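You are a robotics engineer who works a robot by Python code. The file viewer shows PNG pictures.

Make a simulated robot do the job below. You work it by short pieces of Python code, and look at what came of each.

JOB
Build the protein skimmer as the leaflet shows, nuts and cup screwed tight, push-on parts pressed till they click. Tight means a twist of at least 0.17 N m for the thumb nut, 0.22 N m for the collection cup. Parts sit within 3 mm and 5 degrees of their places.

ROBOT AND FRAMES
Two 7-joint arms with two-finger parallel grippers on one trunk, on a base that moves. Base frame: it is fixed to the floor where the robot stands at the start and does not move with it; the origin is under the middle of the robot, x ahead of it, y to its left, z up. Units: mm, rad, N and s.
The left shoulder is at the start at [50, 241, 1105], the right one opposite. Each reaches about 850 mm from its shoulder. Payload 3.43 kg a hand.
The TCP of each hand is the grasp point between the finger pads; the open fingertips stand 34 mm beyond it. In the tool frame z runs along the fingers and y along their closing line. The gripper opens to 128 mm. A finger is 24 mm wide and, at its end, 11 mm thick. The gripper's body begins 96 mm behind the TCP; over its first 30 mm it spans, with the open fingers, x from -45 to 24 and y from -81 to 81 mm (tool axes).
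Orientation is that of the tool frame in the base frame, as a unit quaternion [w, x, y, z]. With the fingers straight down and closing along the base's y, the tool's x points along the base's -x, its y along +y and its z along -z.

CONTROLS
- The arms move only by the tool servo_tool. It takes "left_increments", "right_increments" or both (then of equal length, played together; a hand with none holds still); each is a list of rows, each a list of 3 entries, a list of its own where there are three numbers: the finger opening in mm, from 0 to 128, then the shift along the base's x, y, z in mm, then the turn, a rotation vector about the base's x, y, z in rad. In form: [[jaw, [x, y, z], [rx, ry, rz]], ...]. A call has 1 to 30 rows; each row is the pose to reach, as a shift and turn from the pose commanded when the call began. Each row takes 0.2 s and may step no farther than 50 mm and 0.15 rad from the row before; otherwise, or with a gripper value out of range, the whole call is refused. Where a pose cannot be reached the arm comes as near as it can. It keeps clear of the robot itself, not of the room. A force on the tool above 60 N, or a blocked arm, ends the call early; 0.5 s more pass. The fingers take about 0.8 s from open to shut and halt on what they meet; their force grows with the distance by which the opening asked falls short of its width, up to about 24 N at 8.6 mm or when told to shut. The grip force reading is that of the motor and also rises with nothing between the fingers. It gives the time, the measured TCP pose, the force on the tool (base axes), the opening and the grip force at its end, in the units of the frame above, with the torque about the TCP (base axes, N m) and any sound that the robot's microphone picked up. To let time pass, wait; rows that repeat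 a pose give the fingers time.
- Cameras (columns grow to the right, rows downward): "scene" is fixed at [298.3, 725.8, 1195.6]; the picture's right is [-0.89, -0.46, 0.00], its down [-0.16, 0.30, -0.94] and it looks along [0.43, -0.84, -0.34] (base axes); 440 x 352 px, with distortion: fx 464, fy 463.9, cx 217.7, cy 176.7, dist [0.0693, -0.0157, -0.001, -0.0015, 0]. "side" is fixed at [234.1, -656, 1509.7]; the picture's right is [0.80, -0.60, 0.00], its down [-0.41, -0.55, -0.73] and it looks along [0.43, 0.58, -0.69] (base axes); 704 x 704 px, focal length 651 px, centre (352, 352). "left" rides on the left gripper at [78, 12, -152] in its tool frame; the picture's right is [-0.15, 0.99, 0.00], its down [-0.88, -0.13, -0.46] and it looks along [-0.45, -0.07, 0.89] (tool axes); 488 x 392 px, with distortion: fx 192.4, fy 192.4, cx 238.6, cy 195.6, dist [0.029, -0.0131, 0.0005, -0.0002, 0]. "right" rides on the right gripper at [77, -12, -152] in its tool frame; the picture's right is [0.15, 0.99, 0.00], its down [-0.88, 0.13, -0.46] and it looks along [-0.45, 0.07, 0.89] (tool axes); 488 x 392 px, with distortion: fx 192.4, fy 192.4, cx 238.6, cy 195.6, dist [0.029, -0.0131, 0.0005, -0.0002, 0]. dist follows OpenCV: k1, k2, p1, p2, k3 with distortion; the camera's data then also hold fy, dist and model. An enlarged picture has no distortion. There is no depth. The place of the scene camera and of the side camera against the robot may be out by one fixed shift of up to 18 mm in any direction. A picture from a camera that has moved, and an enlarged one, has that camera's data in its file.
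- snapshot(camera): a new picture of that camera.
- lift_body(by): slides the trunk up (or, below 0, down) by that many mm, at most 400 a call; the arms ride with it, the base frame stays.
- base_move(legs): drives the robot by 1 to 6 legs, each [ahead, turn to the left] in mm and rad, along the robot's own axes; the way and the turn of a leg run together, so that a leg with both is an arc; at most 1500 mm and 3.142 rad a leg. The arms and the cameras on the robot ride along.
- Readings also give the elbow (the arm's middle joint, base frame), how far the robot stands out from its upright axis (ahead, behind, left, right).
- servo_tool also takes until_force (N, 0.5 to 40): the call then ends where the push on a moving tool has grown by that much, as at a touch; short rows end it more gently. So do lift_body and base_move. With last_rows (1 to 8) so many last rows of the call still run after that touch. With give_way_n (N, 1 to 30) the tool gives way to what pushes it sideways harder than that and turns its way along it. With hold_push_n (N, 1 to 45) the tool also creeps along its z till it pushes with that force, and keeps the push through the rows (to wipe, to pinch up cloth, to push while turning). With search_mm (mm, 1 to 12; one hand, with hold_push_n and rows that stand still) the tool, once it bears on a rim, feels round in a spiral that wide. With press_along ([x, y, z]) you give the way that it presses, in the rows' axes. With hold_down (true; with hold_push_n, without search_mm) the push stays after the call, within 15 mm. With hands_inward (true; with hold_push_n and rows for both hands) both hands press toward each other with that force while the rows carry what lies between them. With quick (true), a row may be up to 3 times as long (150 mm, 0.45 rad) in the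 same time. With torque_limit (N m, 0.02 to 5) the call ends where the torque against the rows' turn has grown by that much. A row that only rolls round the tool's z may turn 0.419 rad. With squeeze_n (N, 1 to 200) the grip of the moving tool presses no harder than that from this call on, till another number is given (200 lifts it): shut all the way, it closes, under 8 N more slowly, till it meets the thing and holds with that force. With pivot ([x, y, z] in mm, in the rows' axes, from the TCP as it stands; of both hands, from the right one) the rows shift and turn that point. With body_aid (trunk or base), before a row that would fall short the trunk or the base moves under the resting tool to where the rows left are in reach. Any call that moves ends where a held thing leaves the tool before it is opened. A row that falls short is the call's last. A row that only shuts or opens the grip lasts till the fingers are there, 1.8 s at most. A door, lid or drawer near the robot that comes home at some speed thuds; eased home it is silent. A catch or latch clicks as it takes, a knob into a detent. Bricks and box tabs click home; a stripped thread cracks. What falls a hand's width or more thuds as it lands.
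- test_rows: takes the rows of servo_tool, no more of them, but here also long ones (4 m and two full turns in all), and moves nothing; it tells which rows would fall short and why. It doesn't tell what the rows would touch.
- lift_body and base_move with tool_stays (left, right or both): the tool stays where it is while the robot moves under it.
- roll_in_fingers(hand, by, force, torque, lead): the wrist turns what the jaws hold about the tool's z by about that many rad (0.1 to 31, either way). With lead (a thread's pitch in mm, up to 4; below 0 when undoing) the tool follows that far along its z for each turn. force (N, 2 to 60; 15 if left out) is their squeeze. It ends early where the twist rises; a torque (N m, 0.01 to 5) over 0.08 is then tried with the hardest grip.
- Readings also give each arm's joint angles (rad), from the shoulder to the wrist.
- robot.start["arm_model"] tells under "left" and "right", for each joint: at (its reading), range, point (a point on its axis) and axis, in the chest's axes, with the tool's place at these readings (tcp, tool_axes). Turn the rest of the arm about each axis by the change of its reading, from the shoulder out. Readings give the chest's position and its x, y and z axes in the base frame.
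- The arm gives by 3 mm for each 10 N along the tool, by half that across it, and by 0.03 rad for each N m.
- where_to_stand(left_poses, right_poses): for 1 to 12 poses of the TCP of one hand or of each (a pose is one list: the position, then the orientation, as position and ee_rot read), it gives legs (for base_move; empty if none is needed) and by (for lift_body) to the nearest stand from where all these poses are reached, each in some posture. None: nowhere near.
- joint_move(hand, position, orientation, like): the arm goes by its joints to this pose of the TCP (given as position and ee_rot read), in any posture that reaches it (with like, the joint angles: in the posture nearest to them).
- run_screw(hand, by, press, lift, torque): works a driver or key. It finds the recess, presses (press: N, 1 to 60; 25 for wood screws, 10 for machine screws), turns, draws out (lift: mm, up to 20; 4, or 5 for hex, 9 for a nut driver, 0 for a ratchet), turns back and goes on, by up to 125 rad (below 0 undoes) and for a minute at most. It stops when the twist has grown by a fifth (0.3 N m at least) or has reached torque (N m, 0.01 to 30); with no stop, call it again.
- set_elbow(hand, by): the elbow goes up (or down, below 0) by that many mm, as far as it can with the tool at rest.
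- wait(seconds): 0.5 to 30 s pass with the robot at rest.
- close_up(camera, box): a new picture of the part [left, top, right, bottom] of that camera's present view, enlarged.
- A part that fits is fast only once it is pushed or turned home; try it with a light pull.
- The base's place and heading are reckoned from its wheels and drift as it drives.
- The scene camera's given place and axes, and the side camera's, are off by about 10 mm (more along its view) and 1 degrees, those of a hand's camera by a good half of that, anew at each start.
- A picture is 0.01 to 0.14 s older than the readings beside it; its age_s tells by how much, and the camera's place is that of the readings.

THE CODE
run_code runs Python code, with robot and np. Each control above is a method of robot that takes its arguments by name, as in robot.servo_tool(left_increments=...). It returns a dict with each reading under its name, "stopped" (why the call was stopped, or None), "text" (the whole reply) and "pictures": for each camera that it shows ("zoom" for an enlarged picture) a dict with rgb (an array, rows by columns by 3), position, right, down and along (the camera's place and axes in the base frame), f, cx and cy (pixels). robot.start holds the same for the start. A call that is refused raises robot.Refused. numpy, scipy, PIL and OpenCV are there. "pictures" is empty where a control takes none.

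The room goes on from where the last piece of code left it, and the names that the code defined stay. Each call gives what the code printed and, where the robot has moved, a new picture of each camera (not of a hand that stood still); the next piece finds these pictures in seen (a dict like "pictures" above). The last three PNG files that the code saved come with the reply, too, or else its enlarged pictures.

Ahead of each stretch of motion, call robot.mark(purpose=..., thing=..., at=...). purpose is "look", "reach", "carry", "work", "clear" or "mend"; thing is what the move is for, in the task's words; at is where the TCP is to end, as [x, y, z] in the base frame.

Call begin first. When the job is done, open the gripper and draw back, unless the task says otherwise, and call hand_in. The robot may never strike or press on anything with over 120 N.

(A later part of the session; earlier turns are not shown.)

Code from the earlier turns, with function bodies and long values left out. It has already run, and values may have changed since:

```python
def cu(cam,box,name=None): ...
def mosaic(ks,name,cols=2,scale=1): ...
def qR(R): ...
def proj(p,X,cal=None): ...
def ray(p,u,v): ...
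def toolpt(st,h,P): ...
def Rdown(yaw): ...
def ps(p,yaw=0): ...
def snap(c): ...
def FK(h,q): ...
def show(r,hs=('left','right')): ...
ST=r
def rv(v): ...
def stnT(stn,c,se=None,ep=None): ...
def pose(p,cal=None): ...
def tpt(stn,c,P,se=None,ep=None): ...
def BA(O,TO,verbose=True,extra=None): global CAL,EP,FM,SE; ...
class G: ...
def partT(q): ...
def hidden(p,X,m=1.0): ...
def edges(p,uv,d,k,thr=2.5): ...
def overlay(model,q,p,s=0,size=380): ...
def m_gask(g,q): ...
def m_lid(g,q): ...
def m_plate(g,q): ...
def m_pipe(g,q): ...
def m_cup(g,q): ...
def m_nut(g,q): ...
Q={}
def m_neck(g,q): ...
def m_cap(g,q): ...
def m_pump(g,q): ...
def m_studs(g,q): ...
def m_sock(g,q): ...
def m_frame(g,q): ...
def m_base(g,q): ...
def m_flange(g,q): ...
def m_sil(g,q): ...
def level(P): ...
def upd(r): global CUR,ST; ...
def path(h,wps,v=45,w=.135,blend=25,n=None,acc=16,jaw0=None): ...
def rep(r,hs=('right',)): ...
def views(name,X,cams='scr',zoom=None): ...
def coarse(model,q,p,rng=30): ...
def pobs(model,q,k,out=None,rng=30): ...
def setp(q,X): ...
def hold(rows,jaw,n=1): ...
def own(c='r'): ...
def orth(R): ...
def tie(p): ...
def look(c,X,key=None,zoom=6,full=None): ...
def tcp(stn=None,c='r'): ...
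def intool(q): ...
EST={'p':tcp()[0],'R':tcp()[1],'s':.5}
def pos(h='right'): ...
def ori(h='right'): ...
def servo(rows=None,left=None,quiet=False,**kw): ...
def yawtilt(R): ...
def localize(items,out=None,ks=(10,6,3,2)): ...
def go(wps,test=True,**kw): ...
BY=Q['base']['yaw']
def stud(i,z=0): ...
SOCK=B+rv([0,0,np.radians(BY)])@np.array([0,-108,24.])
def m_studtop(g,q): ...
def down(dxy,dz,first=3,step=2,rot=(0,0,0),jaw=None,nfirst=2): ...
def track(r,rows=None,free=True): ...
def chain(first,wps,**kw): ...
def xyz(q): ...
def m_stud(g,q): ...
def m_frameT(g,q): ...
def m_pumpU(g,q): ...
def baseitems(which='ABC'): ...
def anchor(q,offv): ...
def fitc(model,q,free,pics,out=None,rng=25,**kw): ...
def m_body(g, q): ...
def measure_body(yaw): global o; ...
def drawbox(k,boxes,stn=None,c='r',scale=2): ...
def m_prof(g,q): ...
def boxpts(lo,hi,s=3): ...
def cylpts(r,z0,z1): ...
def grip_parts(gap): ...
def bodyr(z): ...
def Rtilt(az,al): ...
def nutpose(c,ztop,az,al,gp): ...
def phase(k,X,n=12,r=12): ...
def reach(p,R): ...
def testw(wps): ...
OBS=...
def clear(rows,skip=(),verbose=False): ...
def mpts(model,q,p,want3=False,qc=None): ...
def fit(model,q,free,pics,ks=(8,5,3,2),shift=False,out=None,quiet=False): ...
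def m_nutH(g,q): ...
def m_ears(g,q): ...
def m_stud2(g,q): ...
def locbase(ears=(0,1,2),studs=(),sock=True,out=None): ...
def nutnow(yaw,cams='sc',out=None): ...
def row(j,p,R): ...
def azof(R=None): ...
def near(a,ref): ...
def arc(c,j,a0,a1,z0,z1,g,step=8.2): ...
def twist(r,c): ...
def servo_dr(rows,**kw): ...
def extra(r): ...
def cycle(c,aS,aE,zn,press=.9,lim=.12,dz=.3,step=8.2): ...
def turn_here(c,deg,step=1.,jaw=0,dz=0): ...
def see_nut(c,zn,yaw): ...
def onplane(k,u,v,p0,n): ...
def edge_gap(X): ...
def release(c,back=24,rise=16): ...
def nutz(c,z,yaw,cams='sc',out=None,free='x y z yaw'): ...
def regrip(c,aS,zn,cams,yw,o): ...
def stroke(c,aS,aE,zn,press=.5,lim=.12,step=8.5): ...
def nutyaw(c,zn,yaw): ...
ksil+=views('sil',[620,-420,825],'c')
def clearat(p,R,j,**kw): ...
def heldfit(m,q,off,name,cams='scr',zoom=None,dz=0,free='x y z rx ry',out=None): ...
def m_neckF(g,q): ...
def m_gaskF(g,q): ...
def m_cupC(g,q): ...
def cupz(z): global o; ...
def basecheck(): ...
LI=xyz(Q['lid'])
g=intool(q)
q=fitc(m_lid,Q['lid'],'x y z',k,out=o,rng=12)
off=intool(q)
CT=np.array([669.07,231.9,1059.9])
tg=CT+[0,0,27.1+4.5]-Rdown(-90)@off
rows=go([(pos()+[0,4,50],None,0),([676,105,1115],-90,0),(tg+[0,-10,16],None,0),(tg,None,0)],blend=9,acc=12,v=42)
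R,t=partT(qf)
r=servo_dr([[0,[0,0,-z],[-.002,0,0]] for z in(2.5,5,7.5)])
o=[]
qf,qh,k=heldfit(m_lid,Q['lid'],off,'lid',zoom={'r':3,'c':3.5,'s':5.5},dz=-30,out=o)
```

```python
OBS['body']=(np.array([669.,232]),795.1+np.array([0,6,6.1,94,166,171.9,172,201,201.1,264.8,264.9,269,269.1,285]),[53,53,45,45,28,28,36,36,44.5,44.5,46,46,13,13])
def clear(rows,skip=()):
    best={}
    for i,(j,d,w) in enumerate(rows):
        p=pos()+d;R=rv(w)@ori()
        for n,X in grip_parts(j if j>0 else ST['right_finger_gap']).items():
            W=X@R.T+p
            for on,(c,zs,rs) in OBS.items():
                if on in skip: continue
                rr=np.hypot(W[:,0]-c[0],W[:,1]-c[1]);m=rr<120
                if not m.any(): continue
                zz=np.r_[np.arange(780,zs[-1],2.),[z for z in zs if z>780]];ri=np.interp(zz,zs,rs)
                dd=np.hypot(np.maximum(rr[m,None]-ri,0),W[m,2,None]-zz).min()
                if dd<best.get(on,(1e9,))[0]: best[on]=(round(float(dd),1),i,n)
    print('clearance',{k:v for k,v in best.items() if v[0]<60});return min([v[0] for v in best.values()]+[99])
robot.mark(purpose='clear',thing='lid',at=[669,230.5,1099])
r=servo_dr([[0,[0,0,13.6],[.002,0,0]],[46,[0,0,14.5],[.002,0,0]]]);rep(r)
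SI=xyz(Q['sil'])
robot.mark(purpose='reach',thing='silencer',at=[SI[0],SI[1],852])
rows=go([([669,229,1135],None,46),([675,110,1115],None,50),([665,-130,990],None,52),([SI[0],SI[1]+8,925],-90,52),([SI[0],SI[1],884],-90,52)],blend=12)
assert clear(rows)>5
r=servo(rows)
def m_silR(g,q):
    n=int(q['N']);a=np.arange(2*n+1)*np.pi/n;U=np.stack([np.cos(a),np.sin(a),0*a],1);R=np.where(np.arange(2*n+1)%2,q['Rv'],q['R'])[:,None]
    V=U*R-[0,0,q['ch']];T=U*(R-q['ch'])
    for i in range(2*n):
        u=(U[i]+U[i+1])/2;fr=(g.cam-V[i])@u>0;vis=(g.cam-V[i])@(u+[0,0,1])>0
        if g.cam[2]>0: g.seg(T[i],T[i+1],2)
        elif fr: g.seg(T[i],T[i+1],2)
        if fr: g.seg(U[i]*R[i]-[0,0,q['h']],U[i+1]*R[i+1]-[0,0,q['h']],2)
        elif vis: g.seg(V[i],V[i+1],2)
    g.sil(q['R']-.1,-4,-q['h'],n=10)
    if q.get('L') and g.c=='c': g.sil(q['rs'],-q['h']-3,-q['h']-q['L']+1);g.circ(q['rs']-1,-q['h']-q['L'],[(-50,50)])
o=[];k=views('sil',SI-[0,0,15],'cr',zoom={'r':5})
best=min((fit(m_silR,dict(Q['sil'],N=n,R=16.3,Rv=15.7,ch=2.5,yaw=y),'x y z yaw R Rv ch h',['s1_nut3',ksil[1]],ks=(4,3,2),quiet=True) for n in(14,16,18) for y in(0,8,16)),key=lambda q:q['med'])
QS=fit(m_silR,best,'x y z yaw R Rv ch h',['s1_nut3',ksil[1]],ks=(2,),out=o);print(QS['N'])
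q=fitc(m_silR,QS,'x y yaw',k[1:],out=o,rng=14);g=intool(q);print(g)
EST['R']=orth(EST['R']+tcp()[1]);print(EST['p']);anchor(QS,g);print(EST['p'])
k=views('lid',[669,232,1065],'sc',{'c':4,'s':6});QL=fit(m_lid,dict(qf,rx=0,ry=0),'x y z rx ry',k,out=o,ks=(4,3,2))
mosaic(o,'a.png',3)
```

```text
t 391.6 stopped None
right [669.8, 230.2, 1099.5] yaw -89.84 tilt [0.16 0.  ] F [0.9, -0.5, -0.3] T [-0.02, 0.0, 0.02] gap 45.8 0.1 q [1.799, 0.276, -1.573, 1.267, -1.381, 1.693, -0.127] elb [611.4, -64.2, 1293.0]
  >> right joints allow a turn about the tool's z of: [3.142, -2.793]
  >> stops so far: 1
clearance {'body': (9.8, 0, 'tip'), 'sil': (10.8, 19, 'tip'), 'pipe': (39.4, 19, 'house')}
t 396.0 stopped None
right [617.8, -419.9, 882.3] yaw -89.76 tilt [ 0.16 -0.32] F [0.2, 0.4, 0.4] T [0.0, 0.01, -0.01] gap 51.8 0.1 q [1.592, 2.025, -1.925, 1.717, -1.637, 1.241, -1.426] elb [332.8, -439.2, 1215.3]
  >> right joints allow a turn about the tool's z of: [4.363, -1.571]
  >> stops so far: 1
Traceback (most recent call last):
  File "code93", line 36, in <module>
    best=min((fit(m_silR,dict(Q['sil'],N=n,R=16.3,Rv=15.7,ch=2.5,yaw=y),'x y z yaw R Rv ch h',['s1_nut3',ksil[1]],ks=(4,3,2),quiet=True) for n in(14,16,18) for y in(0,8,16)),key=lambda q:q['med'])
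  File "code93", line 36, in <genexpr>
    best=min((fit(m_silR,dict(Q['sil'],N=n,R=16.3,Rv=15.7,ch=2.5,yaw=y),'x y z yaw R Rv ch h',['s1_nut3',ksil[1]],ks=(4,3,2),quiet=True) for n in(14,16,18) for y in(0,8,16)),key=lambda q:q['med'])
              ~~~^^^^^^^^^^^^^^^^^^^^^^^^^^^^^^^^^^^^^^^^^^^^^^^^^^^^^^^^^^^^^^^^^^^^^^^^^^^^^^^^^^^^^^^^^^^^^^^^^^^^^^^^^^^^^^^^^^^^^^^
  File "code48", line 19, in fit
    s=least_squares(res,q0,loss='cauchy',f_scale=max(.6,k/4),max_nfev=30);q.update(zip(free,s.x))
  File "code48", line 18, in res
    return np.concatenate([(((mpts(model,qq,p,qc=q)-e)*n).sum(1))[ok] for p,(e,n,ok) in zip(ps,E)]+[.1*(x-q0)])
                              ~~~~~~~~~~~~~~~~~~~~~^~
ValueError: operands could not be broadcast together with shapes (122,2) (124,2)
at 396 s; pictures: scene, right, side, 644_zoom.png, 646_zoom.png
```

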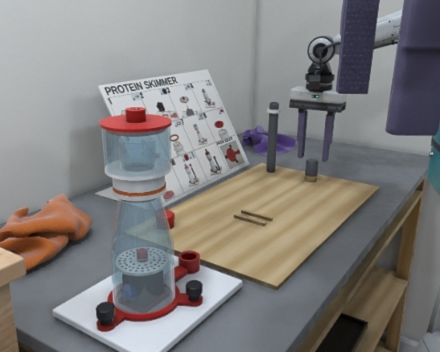

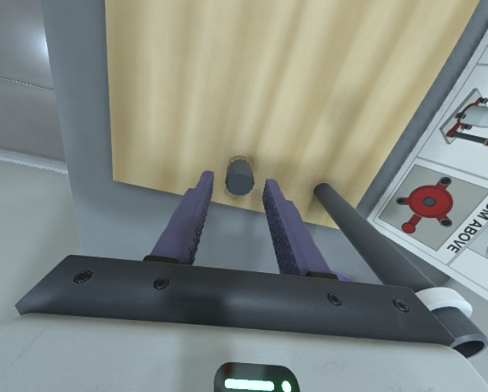

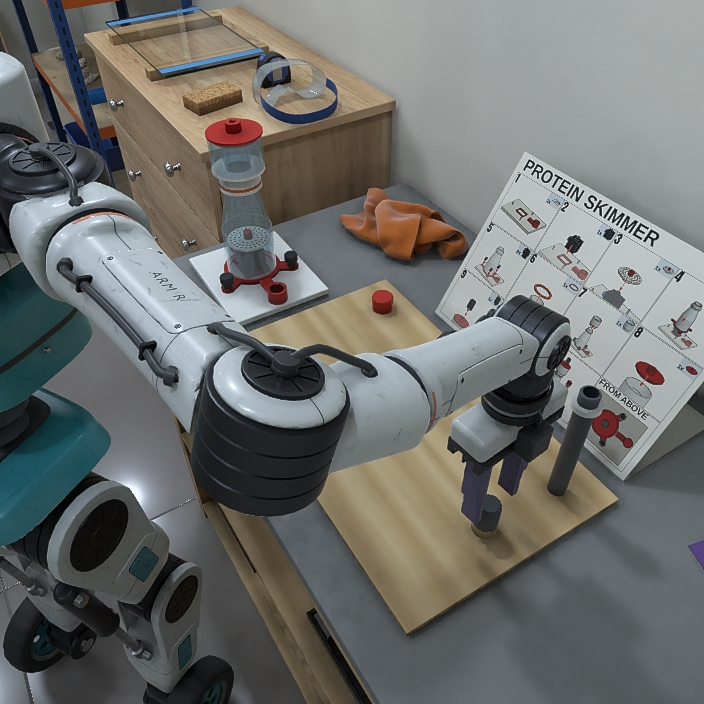

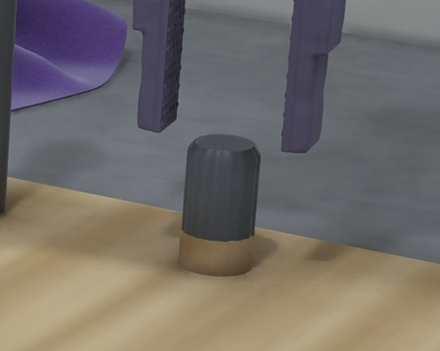

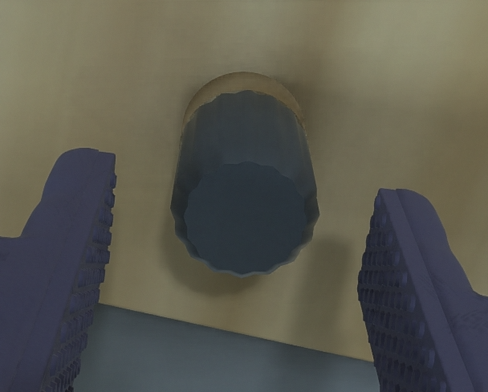

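```python
def m_silR(g,q):
    n=int(q['N']);a=np.arange(2*n+1)*np.pi/n;U=np.stack([np.cos(a),np.sin(a),0*a],1);R=np.where(np.arange(2*n+1)%2,q['Rv'],q['R'])[:,None]
    V=U*R-[0,0,q['ch']];T=U*(R-q['ch'])
    for i in range(2*n):
        u=(U[i]+U[i+1])/2;fr=(g.cam-16*u)@u>0;vis=(g.cam-16*u)@(u+[0,0,1])>0
        if g.cam[2]>0 or fr: g.seg(T[i],T[i+1],2)
        if fr: g.seg(U[i]*R[i]-[0,0,q['h']],U[i+1]*R[i+1]-[0,0,q['h']],2)
        elif vis: g.seg(V[i],V[i+1],2)
    g.sil(q['R']-.1,-4,-q['h'],n=10)
    if q.get('L') and g.c=='c': g.sil(q['rs'],-q['h']-3,-q['h']-q['L']+1)
o=[]
best=min((fit(m_silR,dict(Q['sil'],N=n,R=16.3,Rv=15.7,ch=3,yaw=y),'x y z yaw R Rv ch h',['s1_nut3',k[0]],ks=(4,3,2),quiet=True) for n in(14,16,18) for y in(0,8,16)),key=lambda q:q['med'])
QS=fit(m_silR,best,'x y z yaw R Rv ch h',['s1_nut3',k[0]],ks=(2,),out=o);print(QS['N'])
q=fitc(m_silR,QS,'x y yaw',k[1:],out=o,rng=14);g=intool(q);print(g)
EST['R']=orth(EST['R']+tcp()[1]);print(EST['p']);anchor(QS,g);print(EST['p'])
k=views('lid',[669,232,1065],'sc',{'c':4,'s':6});QL=fit(m_lid,dict(qf,rx=0,ry=0),'x y z rx ry',k,out=o,ks=(4,3,2))
kb=views('sock',SOCK,'sc');QB=fit(m_sock,Q['base'],'x y z',kb,ks=(4,3,2))
mosaic(o,'a.png',3)
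cu('right',[385,160,488,250],'b.png')
```

```text
{'x': 619.52, 'y': -420.03, 'z': 844.67, 'yaw': 5.38, 'R': 15.97, 'Rv': 15.36, 'ch': 2.95, 'h': 39.99} med 0.17 n [123, 116]
16
{'x': 619.02, 'y': -419.83, 'yaw': 5.22} med 0.28 n [126]
[-0.17  0.99 37.84]
[ 618.21 -420.    882.79]
[ 618.44 -419.69  882.5 ]
{'x': 669.6, 'y': 231.32, 'z': 1079.79, 'rx': 0.05, 'ry': 0.08} med 0.17 n [92, 91]
{'x': 668.69, 'y': 232.24, 'z': 795.1} med 0.18 n [60, 56]
at 396 s; pictures: a.png, b.png
```

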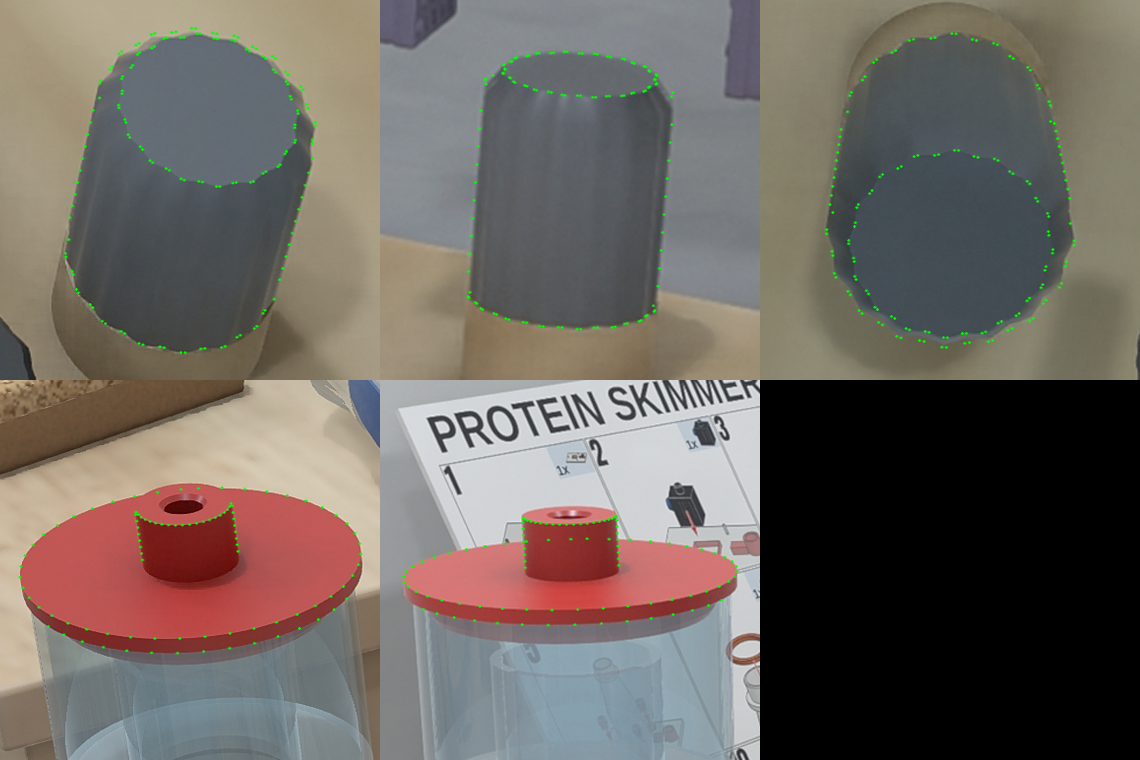

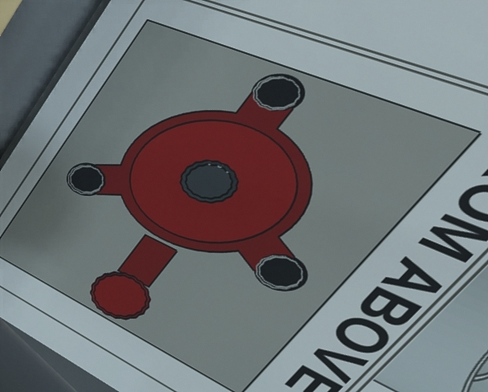

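```python
SI=xyz(QS)
r=servo(hold(path('right',[([SI[0],SI[1],852.7],-90,46)]),0,1))
assert 29<r['right_finger_gap']<33.5
OBS.pop('sil')
o=[];k=views('sil',SI-[0,0,10],'r',zoom={'r':4.5});q=fitc(m_silR,QS,'x y yaw',k,out=o,rng=14);off=intool(q);print(off)
LT=xyz(QL);tg=LT+[0,0,60]-Rdown(-90)@off
robot.mark(purpose='carry',thing='silencer',at=(tg-[0,0,20]).tolist())
rows=go([(pos()+[0,0,45],None,0),([675,-130,1020],None,0),([675,120,1150],-90,0),(tg+[0,-10,14],None,0),(tg,None,0)],blend=8,acc=11,v=44)
print(np.array([pos()+a[1] for a in rows]).round(1)[[0,1,2,-6,-5,-4,-3,-2,-1]])
r=servo(rows)
qf,qh,k=heldfit(m_silR,QS,off,'sil',zoom={'r':4.5,'c':5,'s':6},dz=-35,out=o,free='x y z yaw rx ry')
kl=views('lid',LT-[0,0,10],'r',{'r':3.5});ql=fitc(m_lid,QL,'x y z',kl,out=o,rng=10)
for q,L in((qf,LT),(qh,xyz(ql))):
    R,t=partT(q);print('hole - stem tip',L-(t+R@[0,0,-55]))
mosaic(o,'a.png',3);mosaic(k[:2],'b.png')
```

```text
t 397.8 stopped None
right [619.3, -420.0, 853.5] yaw -90.32 tilt [-0.08  0.08] F [-1.0, 0.1, 0.7] T [0.02, 0.03, -0.02] gap 30.6 24.0 q [1.618, 1.984, -2.033, 1.665, -1.63, 1.157, -1.426] elb [345.1, -441.4, 1211.2]
  >> right joints allow a turn about the tool's z of: [4.363, -1.571]
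  >> stops so far: 1
{'x': 619.46, 'y': -420.28, 'yaw': 5.04} med 0.15 n [109]
[-0.17 -0.19  9.15]
[[ 619.5 -420.   863.4]
 [ 619.5 -419.9  884.4]
 [ 622.7 -403.2  904.8]
 [ 674.5  129.6 1151.1]
 [ 672.5  168.1 1156.1]
 [ 671.   198.3 1160. ]
 [ 670.   219.  1160.4]
 [ 669.8  228.5 1152.9]
 [ 669.8  231.5 1148.9]]
t 402.7 stopped None
right [669.9, 231.6, 1151.0] yaw -90.32 tilt [-0.08  0.08] F [-0.6, 1.2, 0.2] T [-0.01, -0.02, -0.02] gap 30.6 23.7 q [1.876, 0.237, -1.534, 1.171, -1.333, 1.782, -0.155] elb [604.8, -55.8, 1317.5]
  >> right joints allow a turn about the tool's z of: [3.491, -2.793]
  >> stops so far: 1
{'x': 670.07, 'y': 231.79, 'z': 1141.64, 'yaw': 5.13, 'rx': 0.29, 'ry': 0.07} med 0.25 n [128]
 hand [-0.28 -0.17  9.56]
{'x': 669.77, 'y': 231.81, 'z': 1141.59, 'yaw': 2.58, 'rx': 0.2, 'ry': -0.03} med 0.21 n [26, 79]
{'x': 669.83, 'y': 231.5, 'z': 1080.31} med 0.34 n [75]
hole - stem tip [-0.2  -0.68 -6.8 ]
hole - stem tip [-0.17 -0.56 -6.33]
at 403 s; pictures: scene, right, side, a.png, b.png
```

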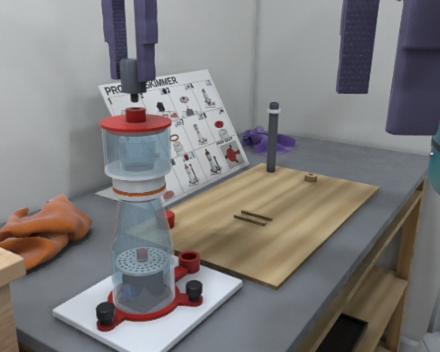

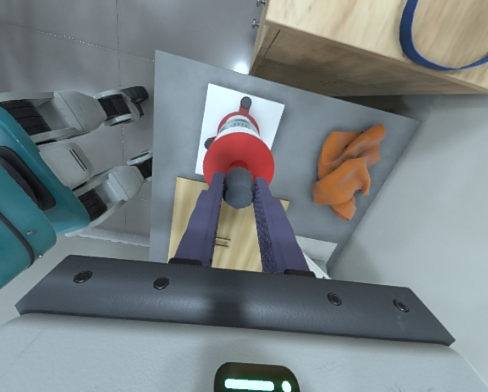

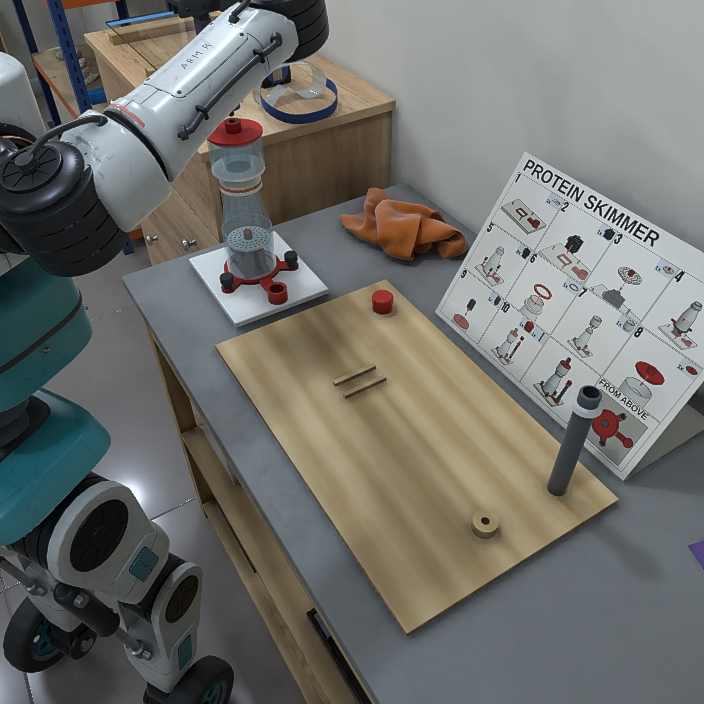

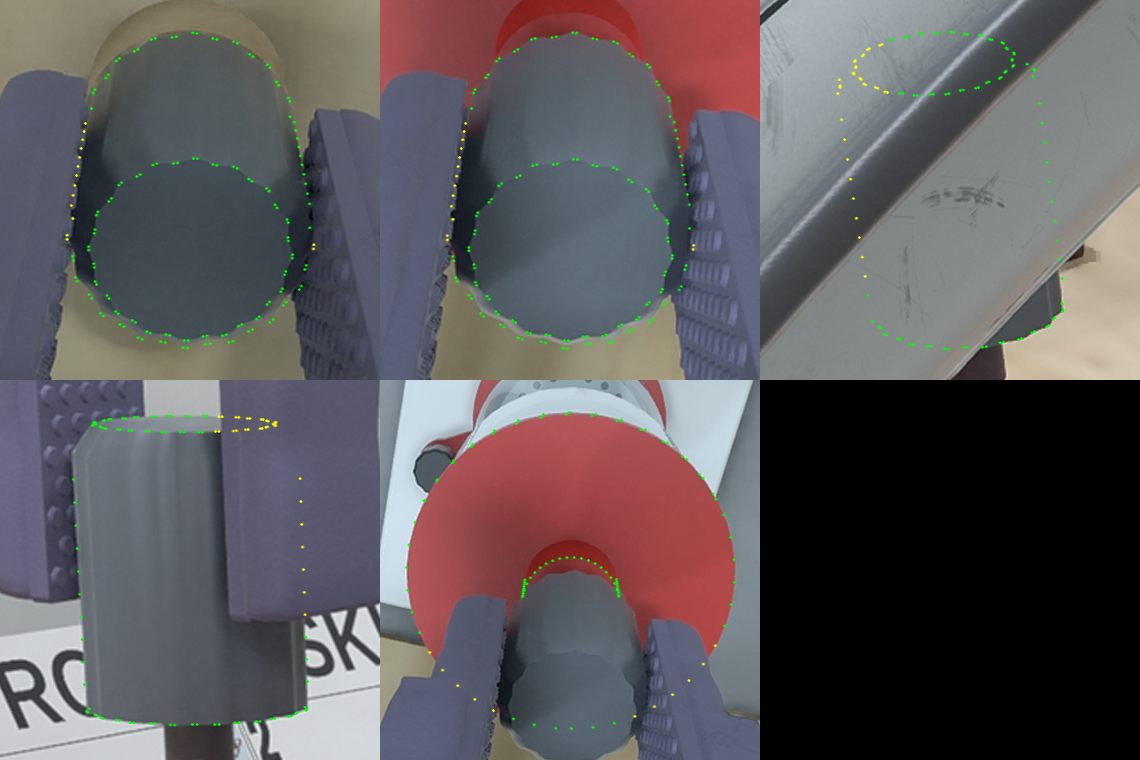

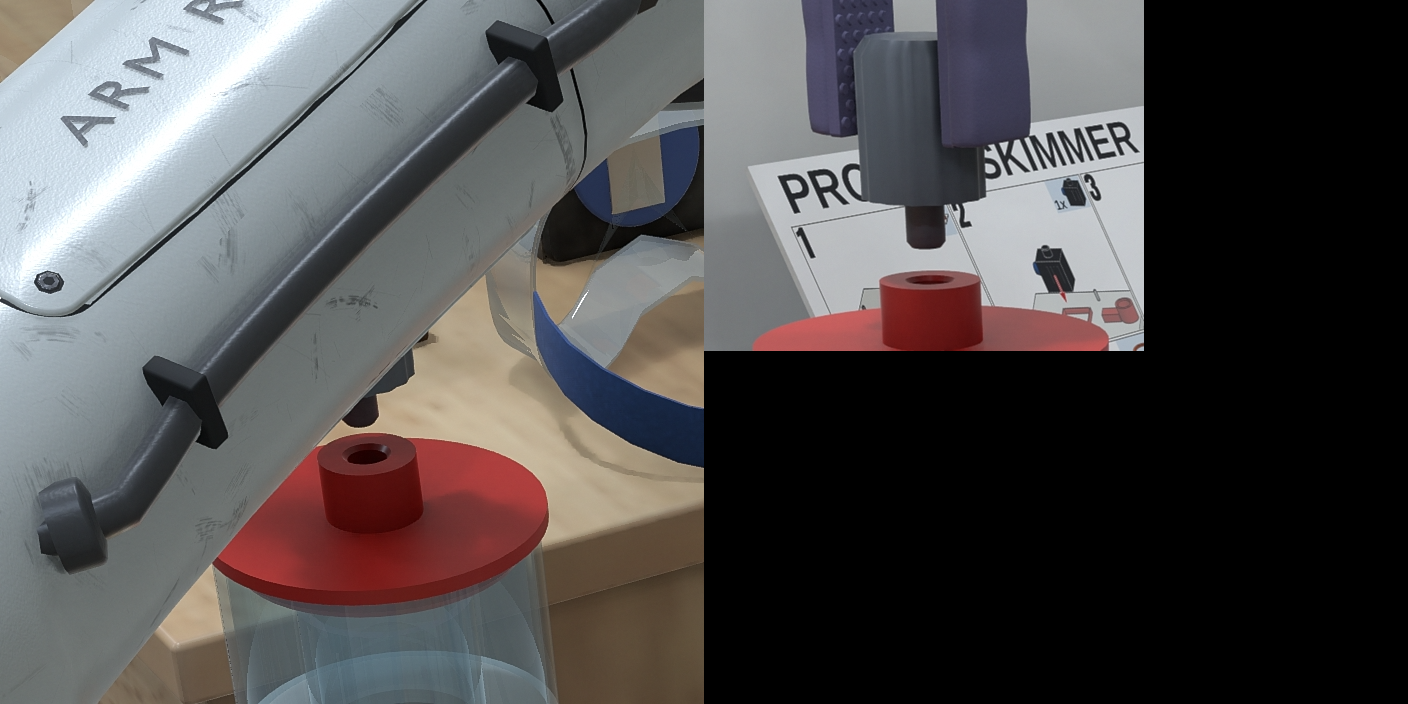

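```python
anchor(qf,off)
robot.mark(purpose='work',thing='silencer',at=(tg-[0,0,20]).tolist())
r=servo_dr(down((-.25,-.55),21.8+8.5,first=6,step=2.2,rot=(-.15,0,0)),until_force=22);rep(r)
o=[];qf,qh,k=heldfit(m_silR,QS,off,'sil',zoom={'r':4.5,'c':5,'s':6},dz=-35,out=o,free='x y z yaw rx ry');mosaic(k[:2],'b.png')
```

```text
t 405.7 stopped None
right [668.8, 231.3, 1128.6] yaw -90.16 tilt [-0.08  0.24] F [0.9, 3.1, 17.1] T [-0.14, 0.07, 0.05] gap 30.6 24.1 q [1.84, 0.258, -1.546, 1.218, -1.356, 1.742, -0.141] elb [604.8, -58.1, 1309.9]
  >> right joints allow a turn about the tool's z of: [3.142, -2.793]
  >> heard: snap
  >> stops so far: 1
{'x': 668.74, 'y': 231.76, 'z': 1119.31, 'yaw': 5.21, 'rx': 0.32, 'ry': -0.04} med 0.23 n [127]
 hand [-0.2  -0.15  9.42]
{'x': 669.26, 'y': 230.99, 'z': 1119.94, 'yaw': 5.38, 'rx': 0.08, 'ry': -0.06} med 0.26 n [34, 76]
at 406 s; pictures: scene, right, side, b.png
```

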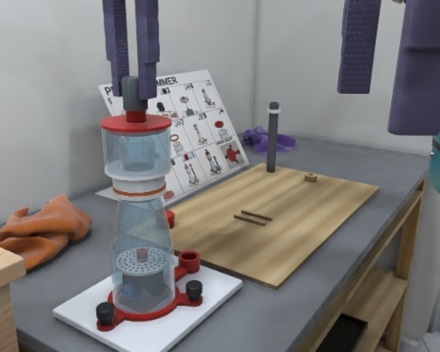

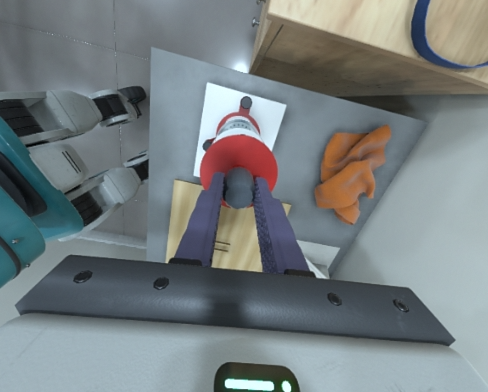

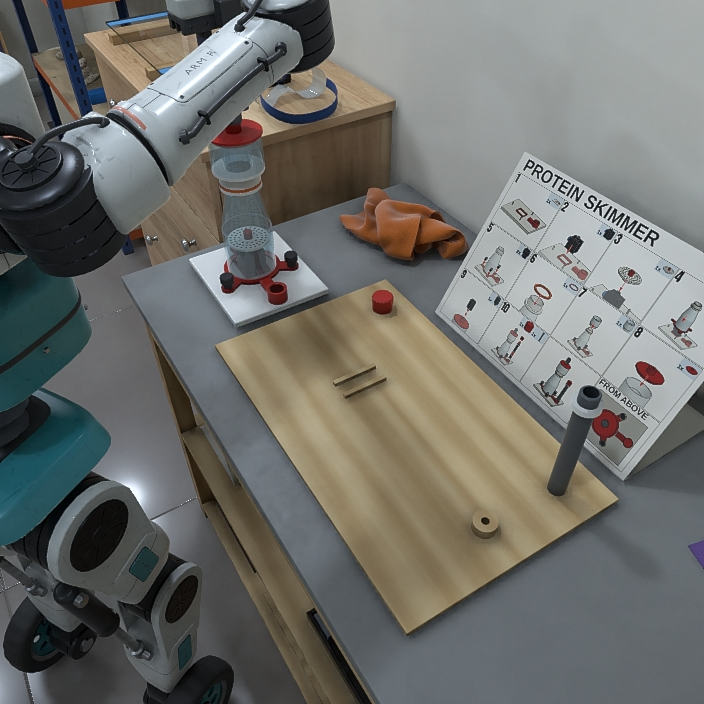

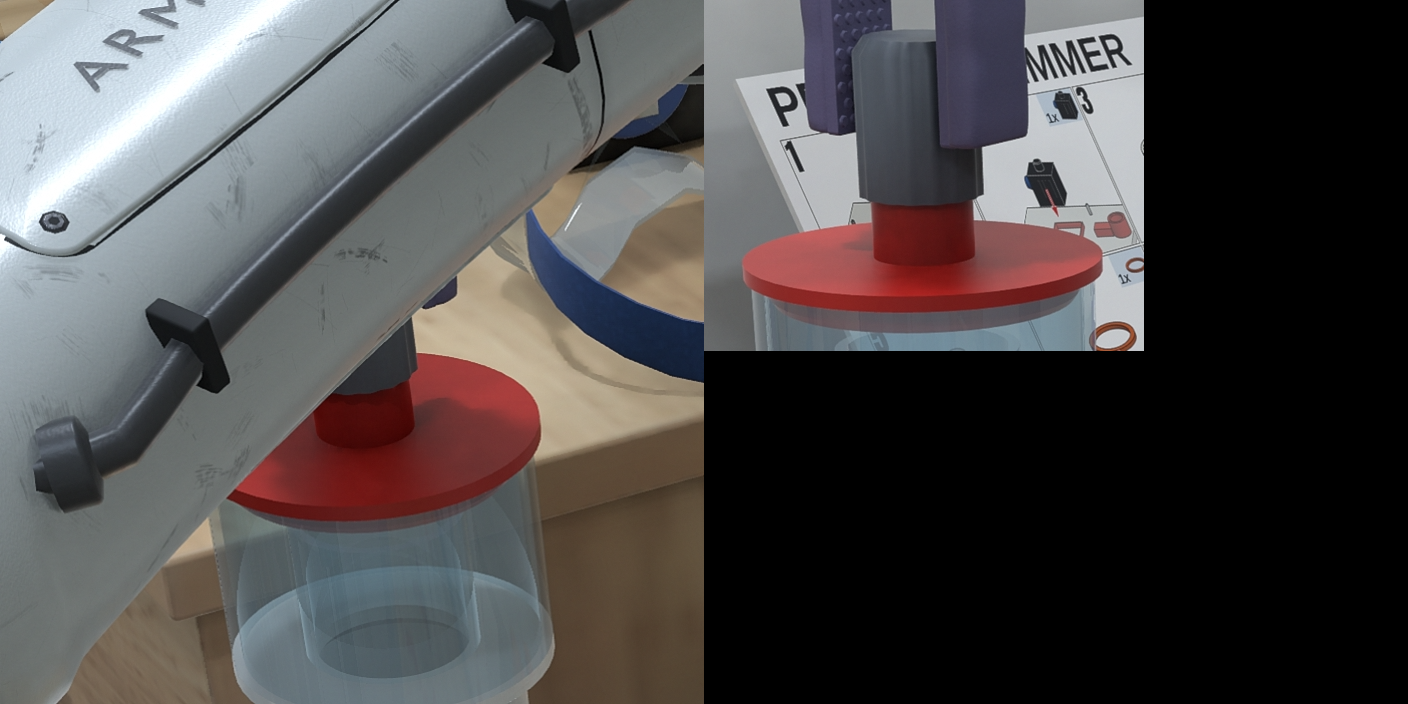

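```python
OBS['body']=(np.array([669.,232]),795.1+np.array([0,6,6.1,94,166,171.9,172,201,201.1,264.8,264.9,269,269.1,325]),[53,53,45,45,28,28,36,36,44.5,44.5,46,46,16,16])
robot.mark(purpose='clear',thing='silencer',at=[669.3,231.3,1129.3])
r=servo_dr([[0,[.1,.3,8.5],[0,0,0]],[52,[.1,.3,8.5],[0,0,0]]]);rep(r)
PI=xyz(Q['pipe'])
robot.mark(purpose='reach',thing='outlet pipe',at=[PI[0],PI[1],998])
rows=go([([669,230,1178],None,52),([685,120,1160],None,52),([725,-150,1075],None,48),([PI[0],PI[1]+10,1050],-90,46),([PI[0],PI[1],1019],-90,46)],blend=11)
assert clear(rows)>5
r=servo(rows)
o=[];k=views('pipe',PI-[0,0,20],'r',zoom={'r':4.5});q=fitc(m_pipe,Q['pipe'],'x y z',k,out=o,rng=14);g=intool(q);print(g)
EST['R']=orth(EST['R']+tcp()[1]);print(EST['p']);anchor(Q['pipe'],g);print(EST['p'])
k=views('lid',[669,232,1085],'sc',{'c':4,'s':6});QL=fit(m_lid,QL,'x y z rx ry',k,ks=(4,3,2));fit(m_silR,qf,'x y z yaw rx ry',k,out=o,ks=(4,3,2))
mosaic(o,'a.png',3)
```

```text
t 406.8 stopped None
right [670.0, 230.0, 1129.1] yaw -90.16 tilt [0.08 0.24] F [-0.1, -0.8, 0.3] T [-0.01, 0.0, 0.0] gap 51.8 0.1 q [1.841, 0.262, -1.545, 1.225, -1.354, 1.742, -0.136] elb [609.3, -59.3, 1308.9]
  >> right joints allow a turn about the tool's z of: [3.491, -2.793]
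  >> stops so far: 1
clearance {'body': (9.5, 0, 'tip'), 'pipe': (12.1, 19, 'tip')}
t 411.2 stopped None
right [737.9, -439.6, 1017.7] yaw -90.16 tilt [0.08 0.24] F [0.8, 0.1, -0.8] T [-0.01, 0.0, 0.0] gap 45.4 0.0 q [1.66, 1.674, -1.539, 1.215, -1.618, 1.679, -1.587] elb [442.3, -414.7, 1222.3]
  >> right joints allow a turn about the tool's z of: [4.538, -1.396]
  >> stops so far: 1
{'x': 737.94, 'y': -436.14, 'z': 979.87} med 0.12 n [195]
[ 2.47 -0.82 37.68]
[ 738.07 -438.97 1018.08]
[ 739.26 -440.01 1016.3 ]
{'x': 669.35, 'y': 231.18, 'z': 1079.75, 'rx': 0.04, 'ry': 0.08} med 0.20 n [68, 85]
{'x': 669.31, 'y': 231.07, 'z': 1119.96, 'yaw': 5.11, 'rx': -0.02, 'ry': 0.05} med 0.26 n [123, 115]
at 411 s; pictures: scene, right, side, a.png
```

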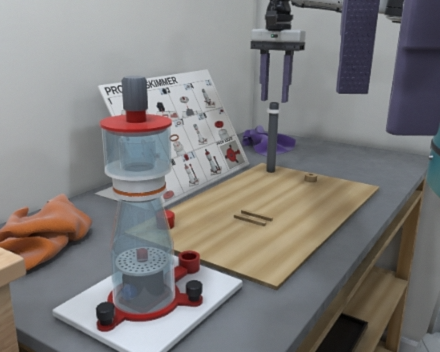

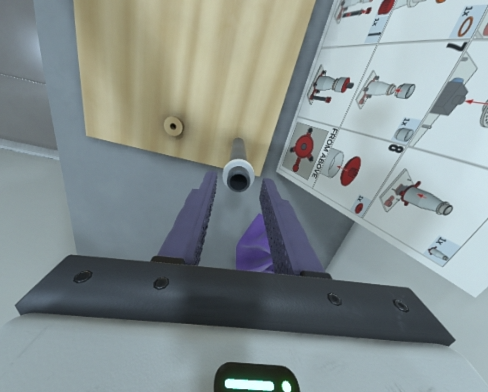

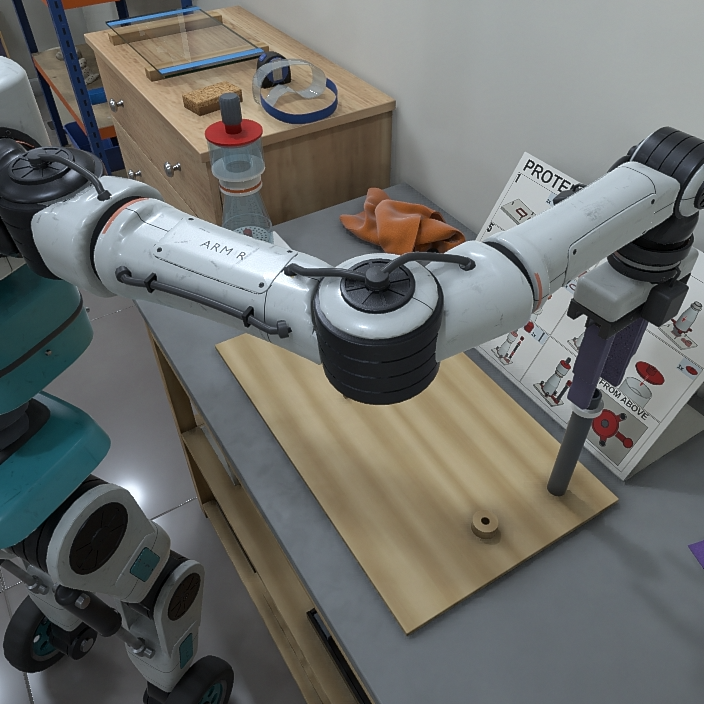

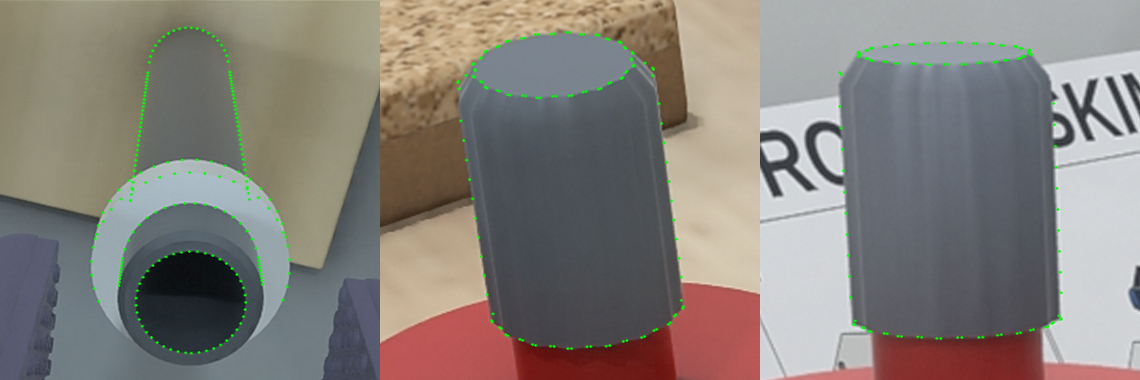

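```python
anchor(Q['pipe'],[2.2,-.6,38.3])
r=servo(hold(path('right',[([PI[0],PI[1],998.4],-90,38)]),0,1))
assert 22<r['right_finger_gap']<27
OBS.pop('pipe')
o=[];k=views('pipe',PI-[0,0,20],'r',zoom={'r':4.});q=fitc(m_pipe,Q['pipe'],'x y z rx ry',k,out=o,rng=14);off=intool(q);print(off)
SK=xyz(QB)+rv([0,0,np.radians(BY)])@np.array([0,-108.03,23.8]);print(SK)
tg=SK+[0,0,190+6]-Rdown(-90)@off
robot.mark(purpose='carry',thing='outlet pipe',at=(tg-[0,0,30]).tolist())
rows=go([(pos()+[0,3,40],None,0),([715,-200,1055],None,0),(tg+[2,-12,20],None,0),(tg,-90,0)],blend=9,acc=9,v=38)
assert clear(rows)>10
r=servo(rows)
def pipefit():
    global o
    p,R=tcp();q0=setp(Q['pipe'],p+R@off)
    kt=views('pipet',xyz(q0)-[0,0,30],'scr',{'r':4,'c':4.5});kb=views('pipeb',xyz(q0)-[0,0,175],'sc',{'c':5})
    qh=fit(m_pipe,q0,'x y z rx ry',kt[2:],out=o,ks=(6,4,3,2));print(' hand',intool(qh))
    qf=fit(m_pipe,qh,'x y z rx ry',kt[:2]+kb,out=o,ks=(9,6,4,3,2))
    R,t=partT(qf);print('foot',t+R@[0,0,-190.1],'socket',SK);return qf,kb
qf,kb=pipefit();mosaic(o,'a.png',3)
```

```text
t 412.5 stopped None
right [738.6, -436.3, 999.7] yaw -90.16 tilt [0.08 0.08] F [-0.3, 0.4, 0.2] T [0.02, 0.01, 0.01] gap 24.0 24.4 q [1.628, 1.681, -1.573, 1.237, -1.593, 1.621, -1.571] elb [439.5, -419.8, 1220.7]
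  >> right joints allow a turn about the tool's z of: [4.538, -1.396]
  >> stops so far: 1
{'x': 739.06, 'y': -437.51, 'z': 979.08, 'rx': 0.02, 'ry': 0.05} med 0.10 n [160]
[-1.08 -0.13 21.16]
[657.07 124.84 818.9 ]
clearance {'body': (47.6, 20, 'fing')}
t 417.0 stopped None
right [656.7, 128.1, 1038.8] yaw -90.16 tilt [-0.08  0.08] F [0.3, 0.7, -0.8] T [-0.01, 0.0, 0.02] gap 24.0 24.0 q [1.656, 0.635, -1.518, 1.717, -1.487, 1.66, -0.038] elb [622.6, -169.6, 1245.9]
  >> right joints allow a turn about the tool's z of: [2.967, -2.967]
  >> stops so far: 1
{'x': 656.95, 'y': 127.36, 'z': 1017.38, 'rx': -0.88, 'ry': 0.23} med 0.12 n [164]
 hand [-0.83 -0.15 20.9 ]
{'x': 656.45, 'y': 126.58, 'z': 1016.75, 'rx': -0.89, 'ry': 0.27} med 0.25 n [113, 103, 76, 50]
foot [655.57 123.62 826.68] socket [657.07 124.84 818.9 ]
at 417 s; pictures: scene, right, side, a.png
```

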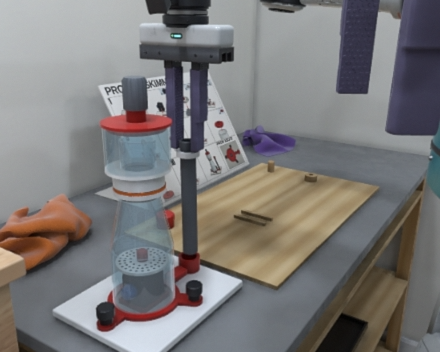

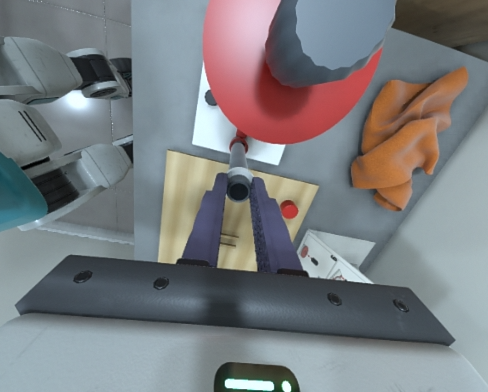

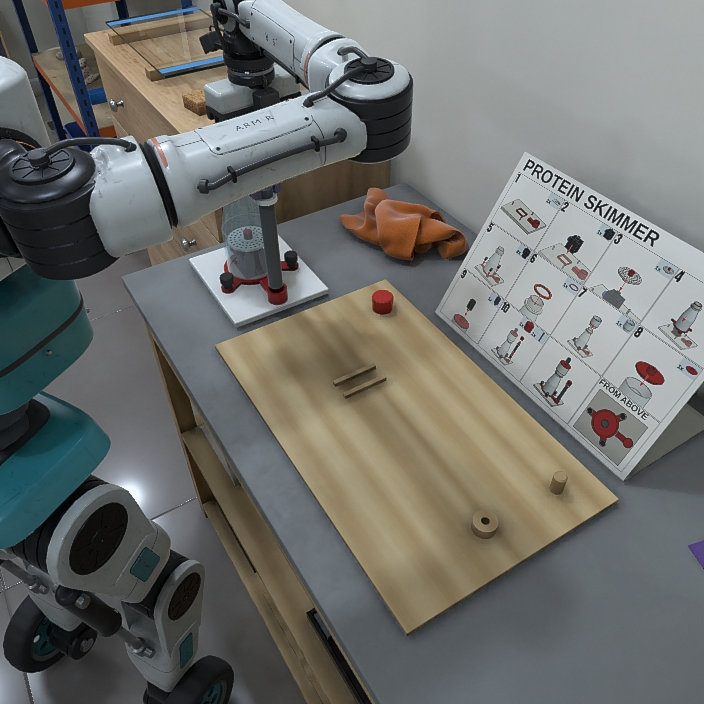

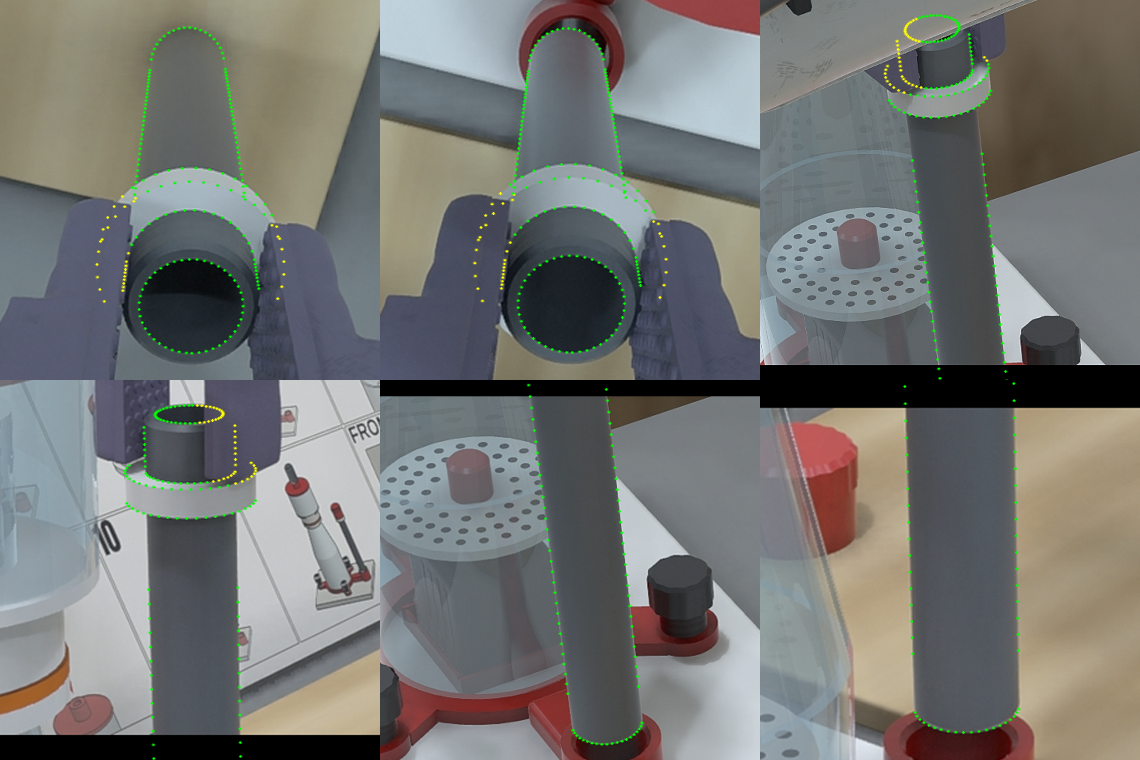

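```python
off=np.array([-.83,-.15,20.9]);anchor(qf,off)
robot.mark(purpose='work',thing='outlet pipe',at=[657.2,125.7,1006])
r=servo_dr(down((.52,-2.07),4,first=4,rot=(.89,-.27,0)))
o=[];qf,kb=pipefit();R,t=partT(qf);e=SK-(t+R@[0,0,-190.1])
if np.hypot(*e[:2])<1.6 and np.hypot(qf['rx'],qf['ry'])<.6:
    r=servo_dr(down(e[:2],-e[2]+23.8+8,first=2,step=2.4),until_force=22);rep(r)
    o=[];qf,kb=pipefit()
mosaic(kb,'a.png')
```

```text
{'x': 657.93, 'y': 124.77, 'z': 1012.04, 'rx': -0.11, 'ry': -0.05} med 0.11 n [164]
 hand [-0.84 -0.17 20.95]
{'x': 657.87, 'y': 124.13, 'z': 1012.39, 'rx': -0.21, 'ry': 0.01} med 0.25 n [112, 100, 75, 50]
foot [657.83 123.42 822.29] socket [657.07 124.84 818.9 ]
at 418 s; pictures: scene, right, side, a.png
```

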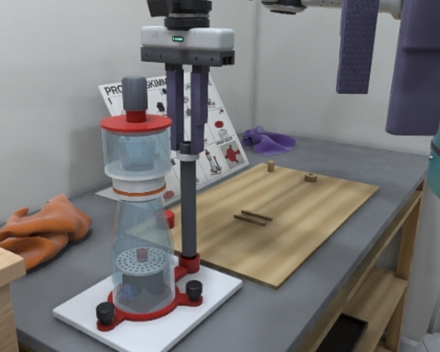

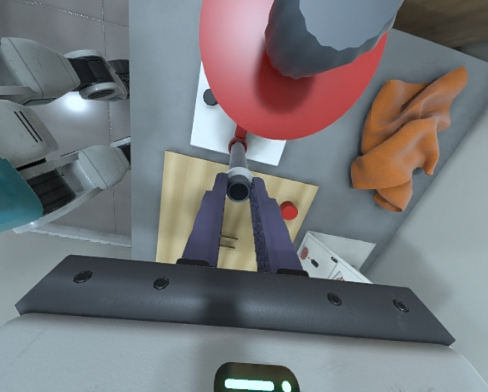

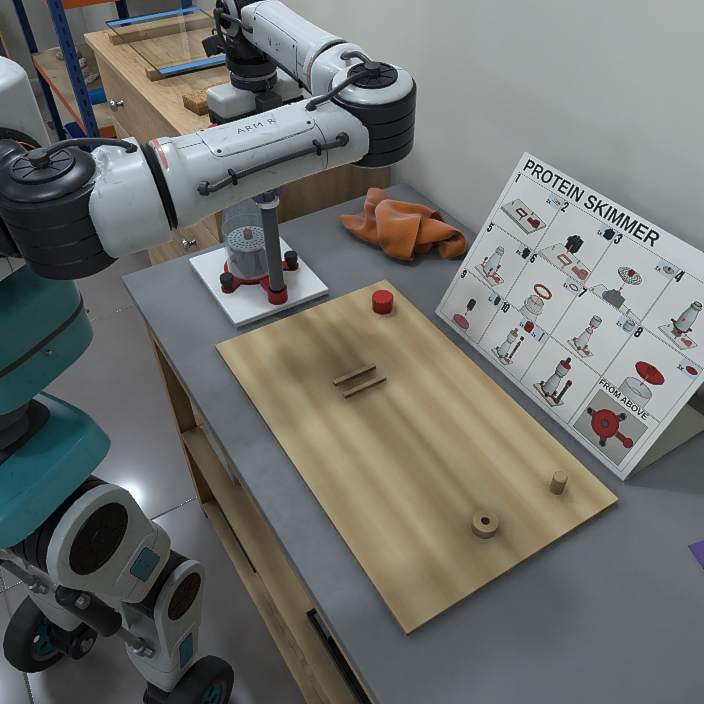

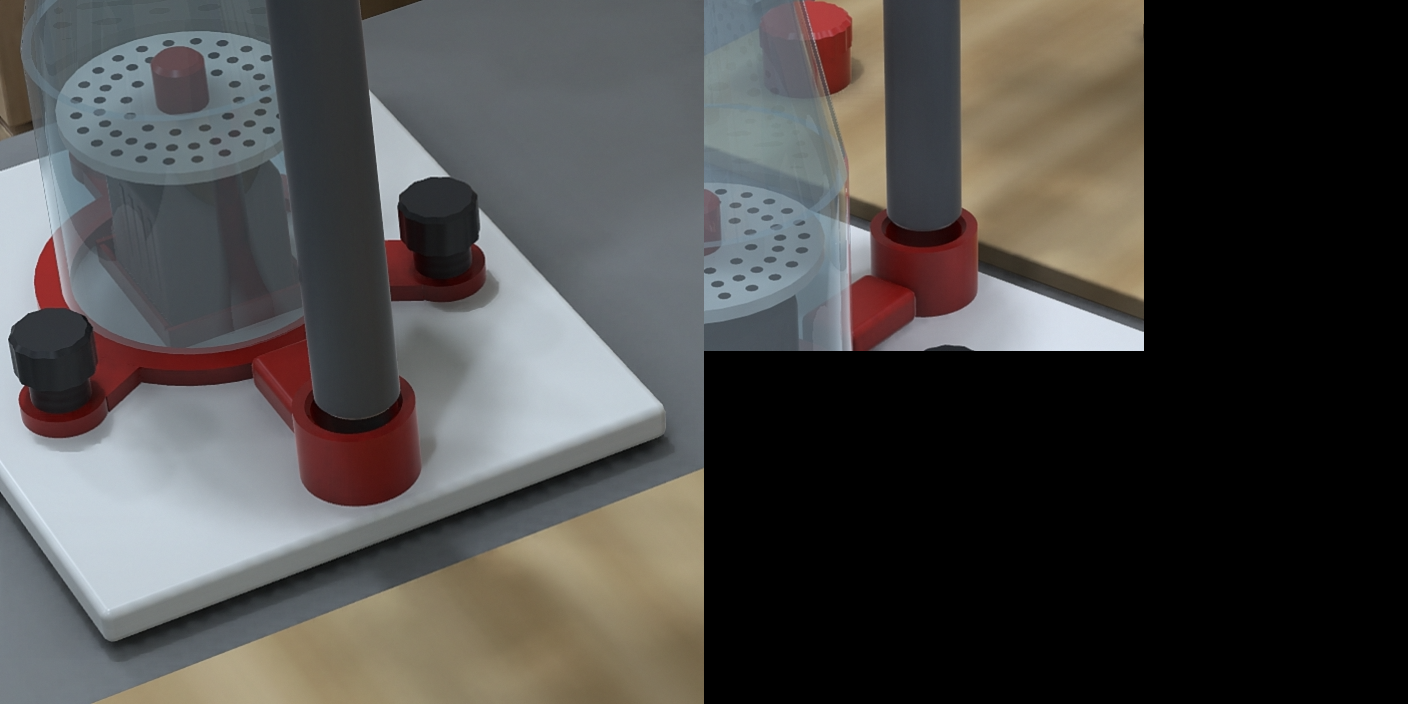

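```python
anchor(qf,off)
r=servo_dr(down((-.7,.85),3.4+23.8+8,first=2,step=2.4,rot=(.15,0,0)),until_force=22);rep(r)
o=[];qf,kb=pipefit();mosaic(kb,'a.png')
```

```text
t 421.2 stopped None
right [656.0, 126.5, 1006.4] yaw -90.00 tilt [0.41 0.89] F [1.6, -0.5, 14.2] T [-0.12, 0.04, 0.05] gap 24.0 24.0 q [1.597, 0.658, -1.541, 1.745, -1.548, 1.595, -0.037] elb [625.4, -176.7, 1231.0]
  >> right joints allow a turn about the tool's z of: [2.967, -2.967]
  >> heard: snap
  >> stops so far: 1
{'x': 656.88, 'y': 126.82, 'z': 986.61, 'rx': -0.66, 'ry': -0.02} med 0.27 n [163]
 hand [-0.46 -0.17 20.14]
{'x': 657.1, 'y': 124.84, 'z': 985.15, 'rx': 0.1, 'ry': 0.05} med 0.22 n [133, 104, 55, 29]
foot [656.95 125.17 795.05] socket [657.07 124.84 818.9 ]
at 421 s; pictures: scene, right, side, a.png
```

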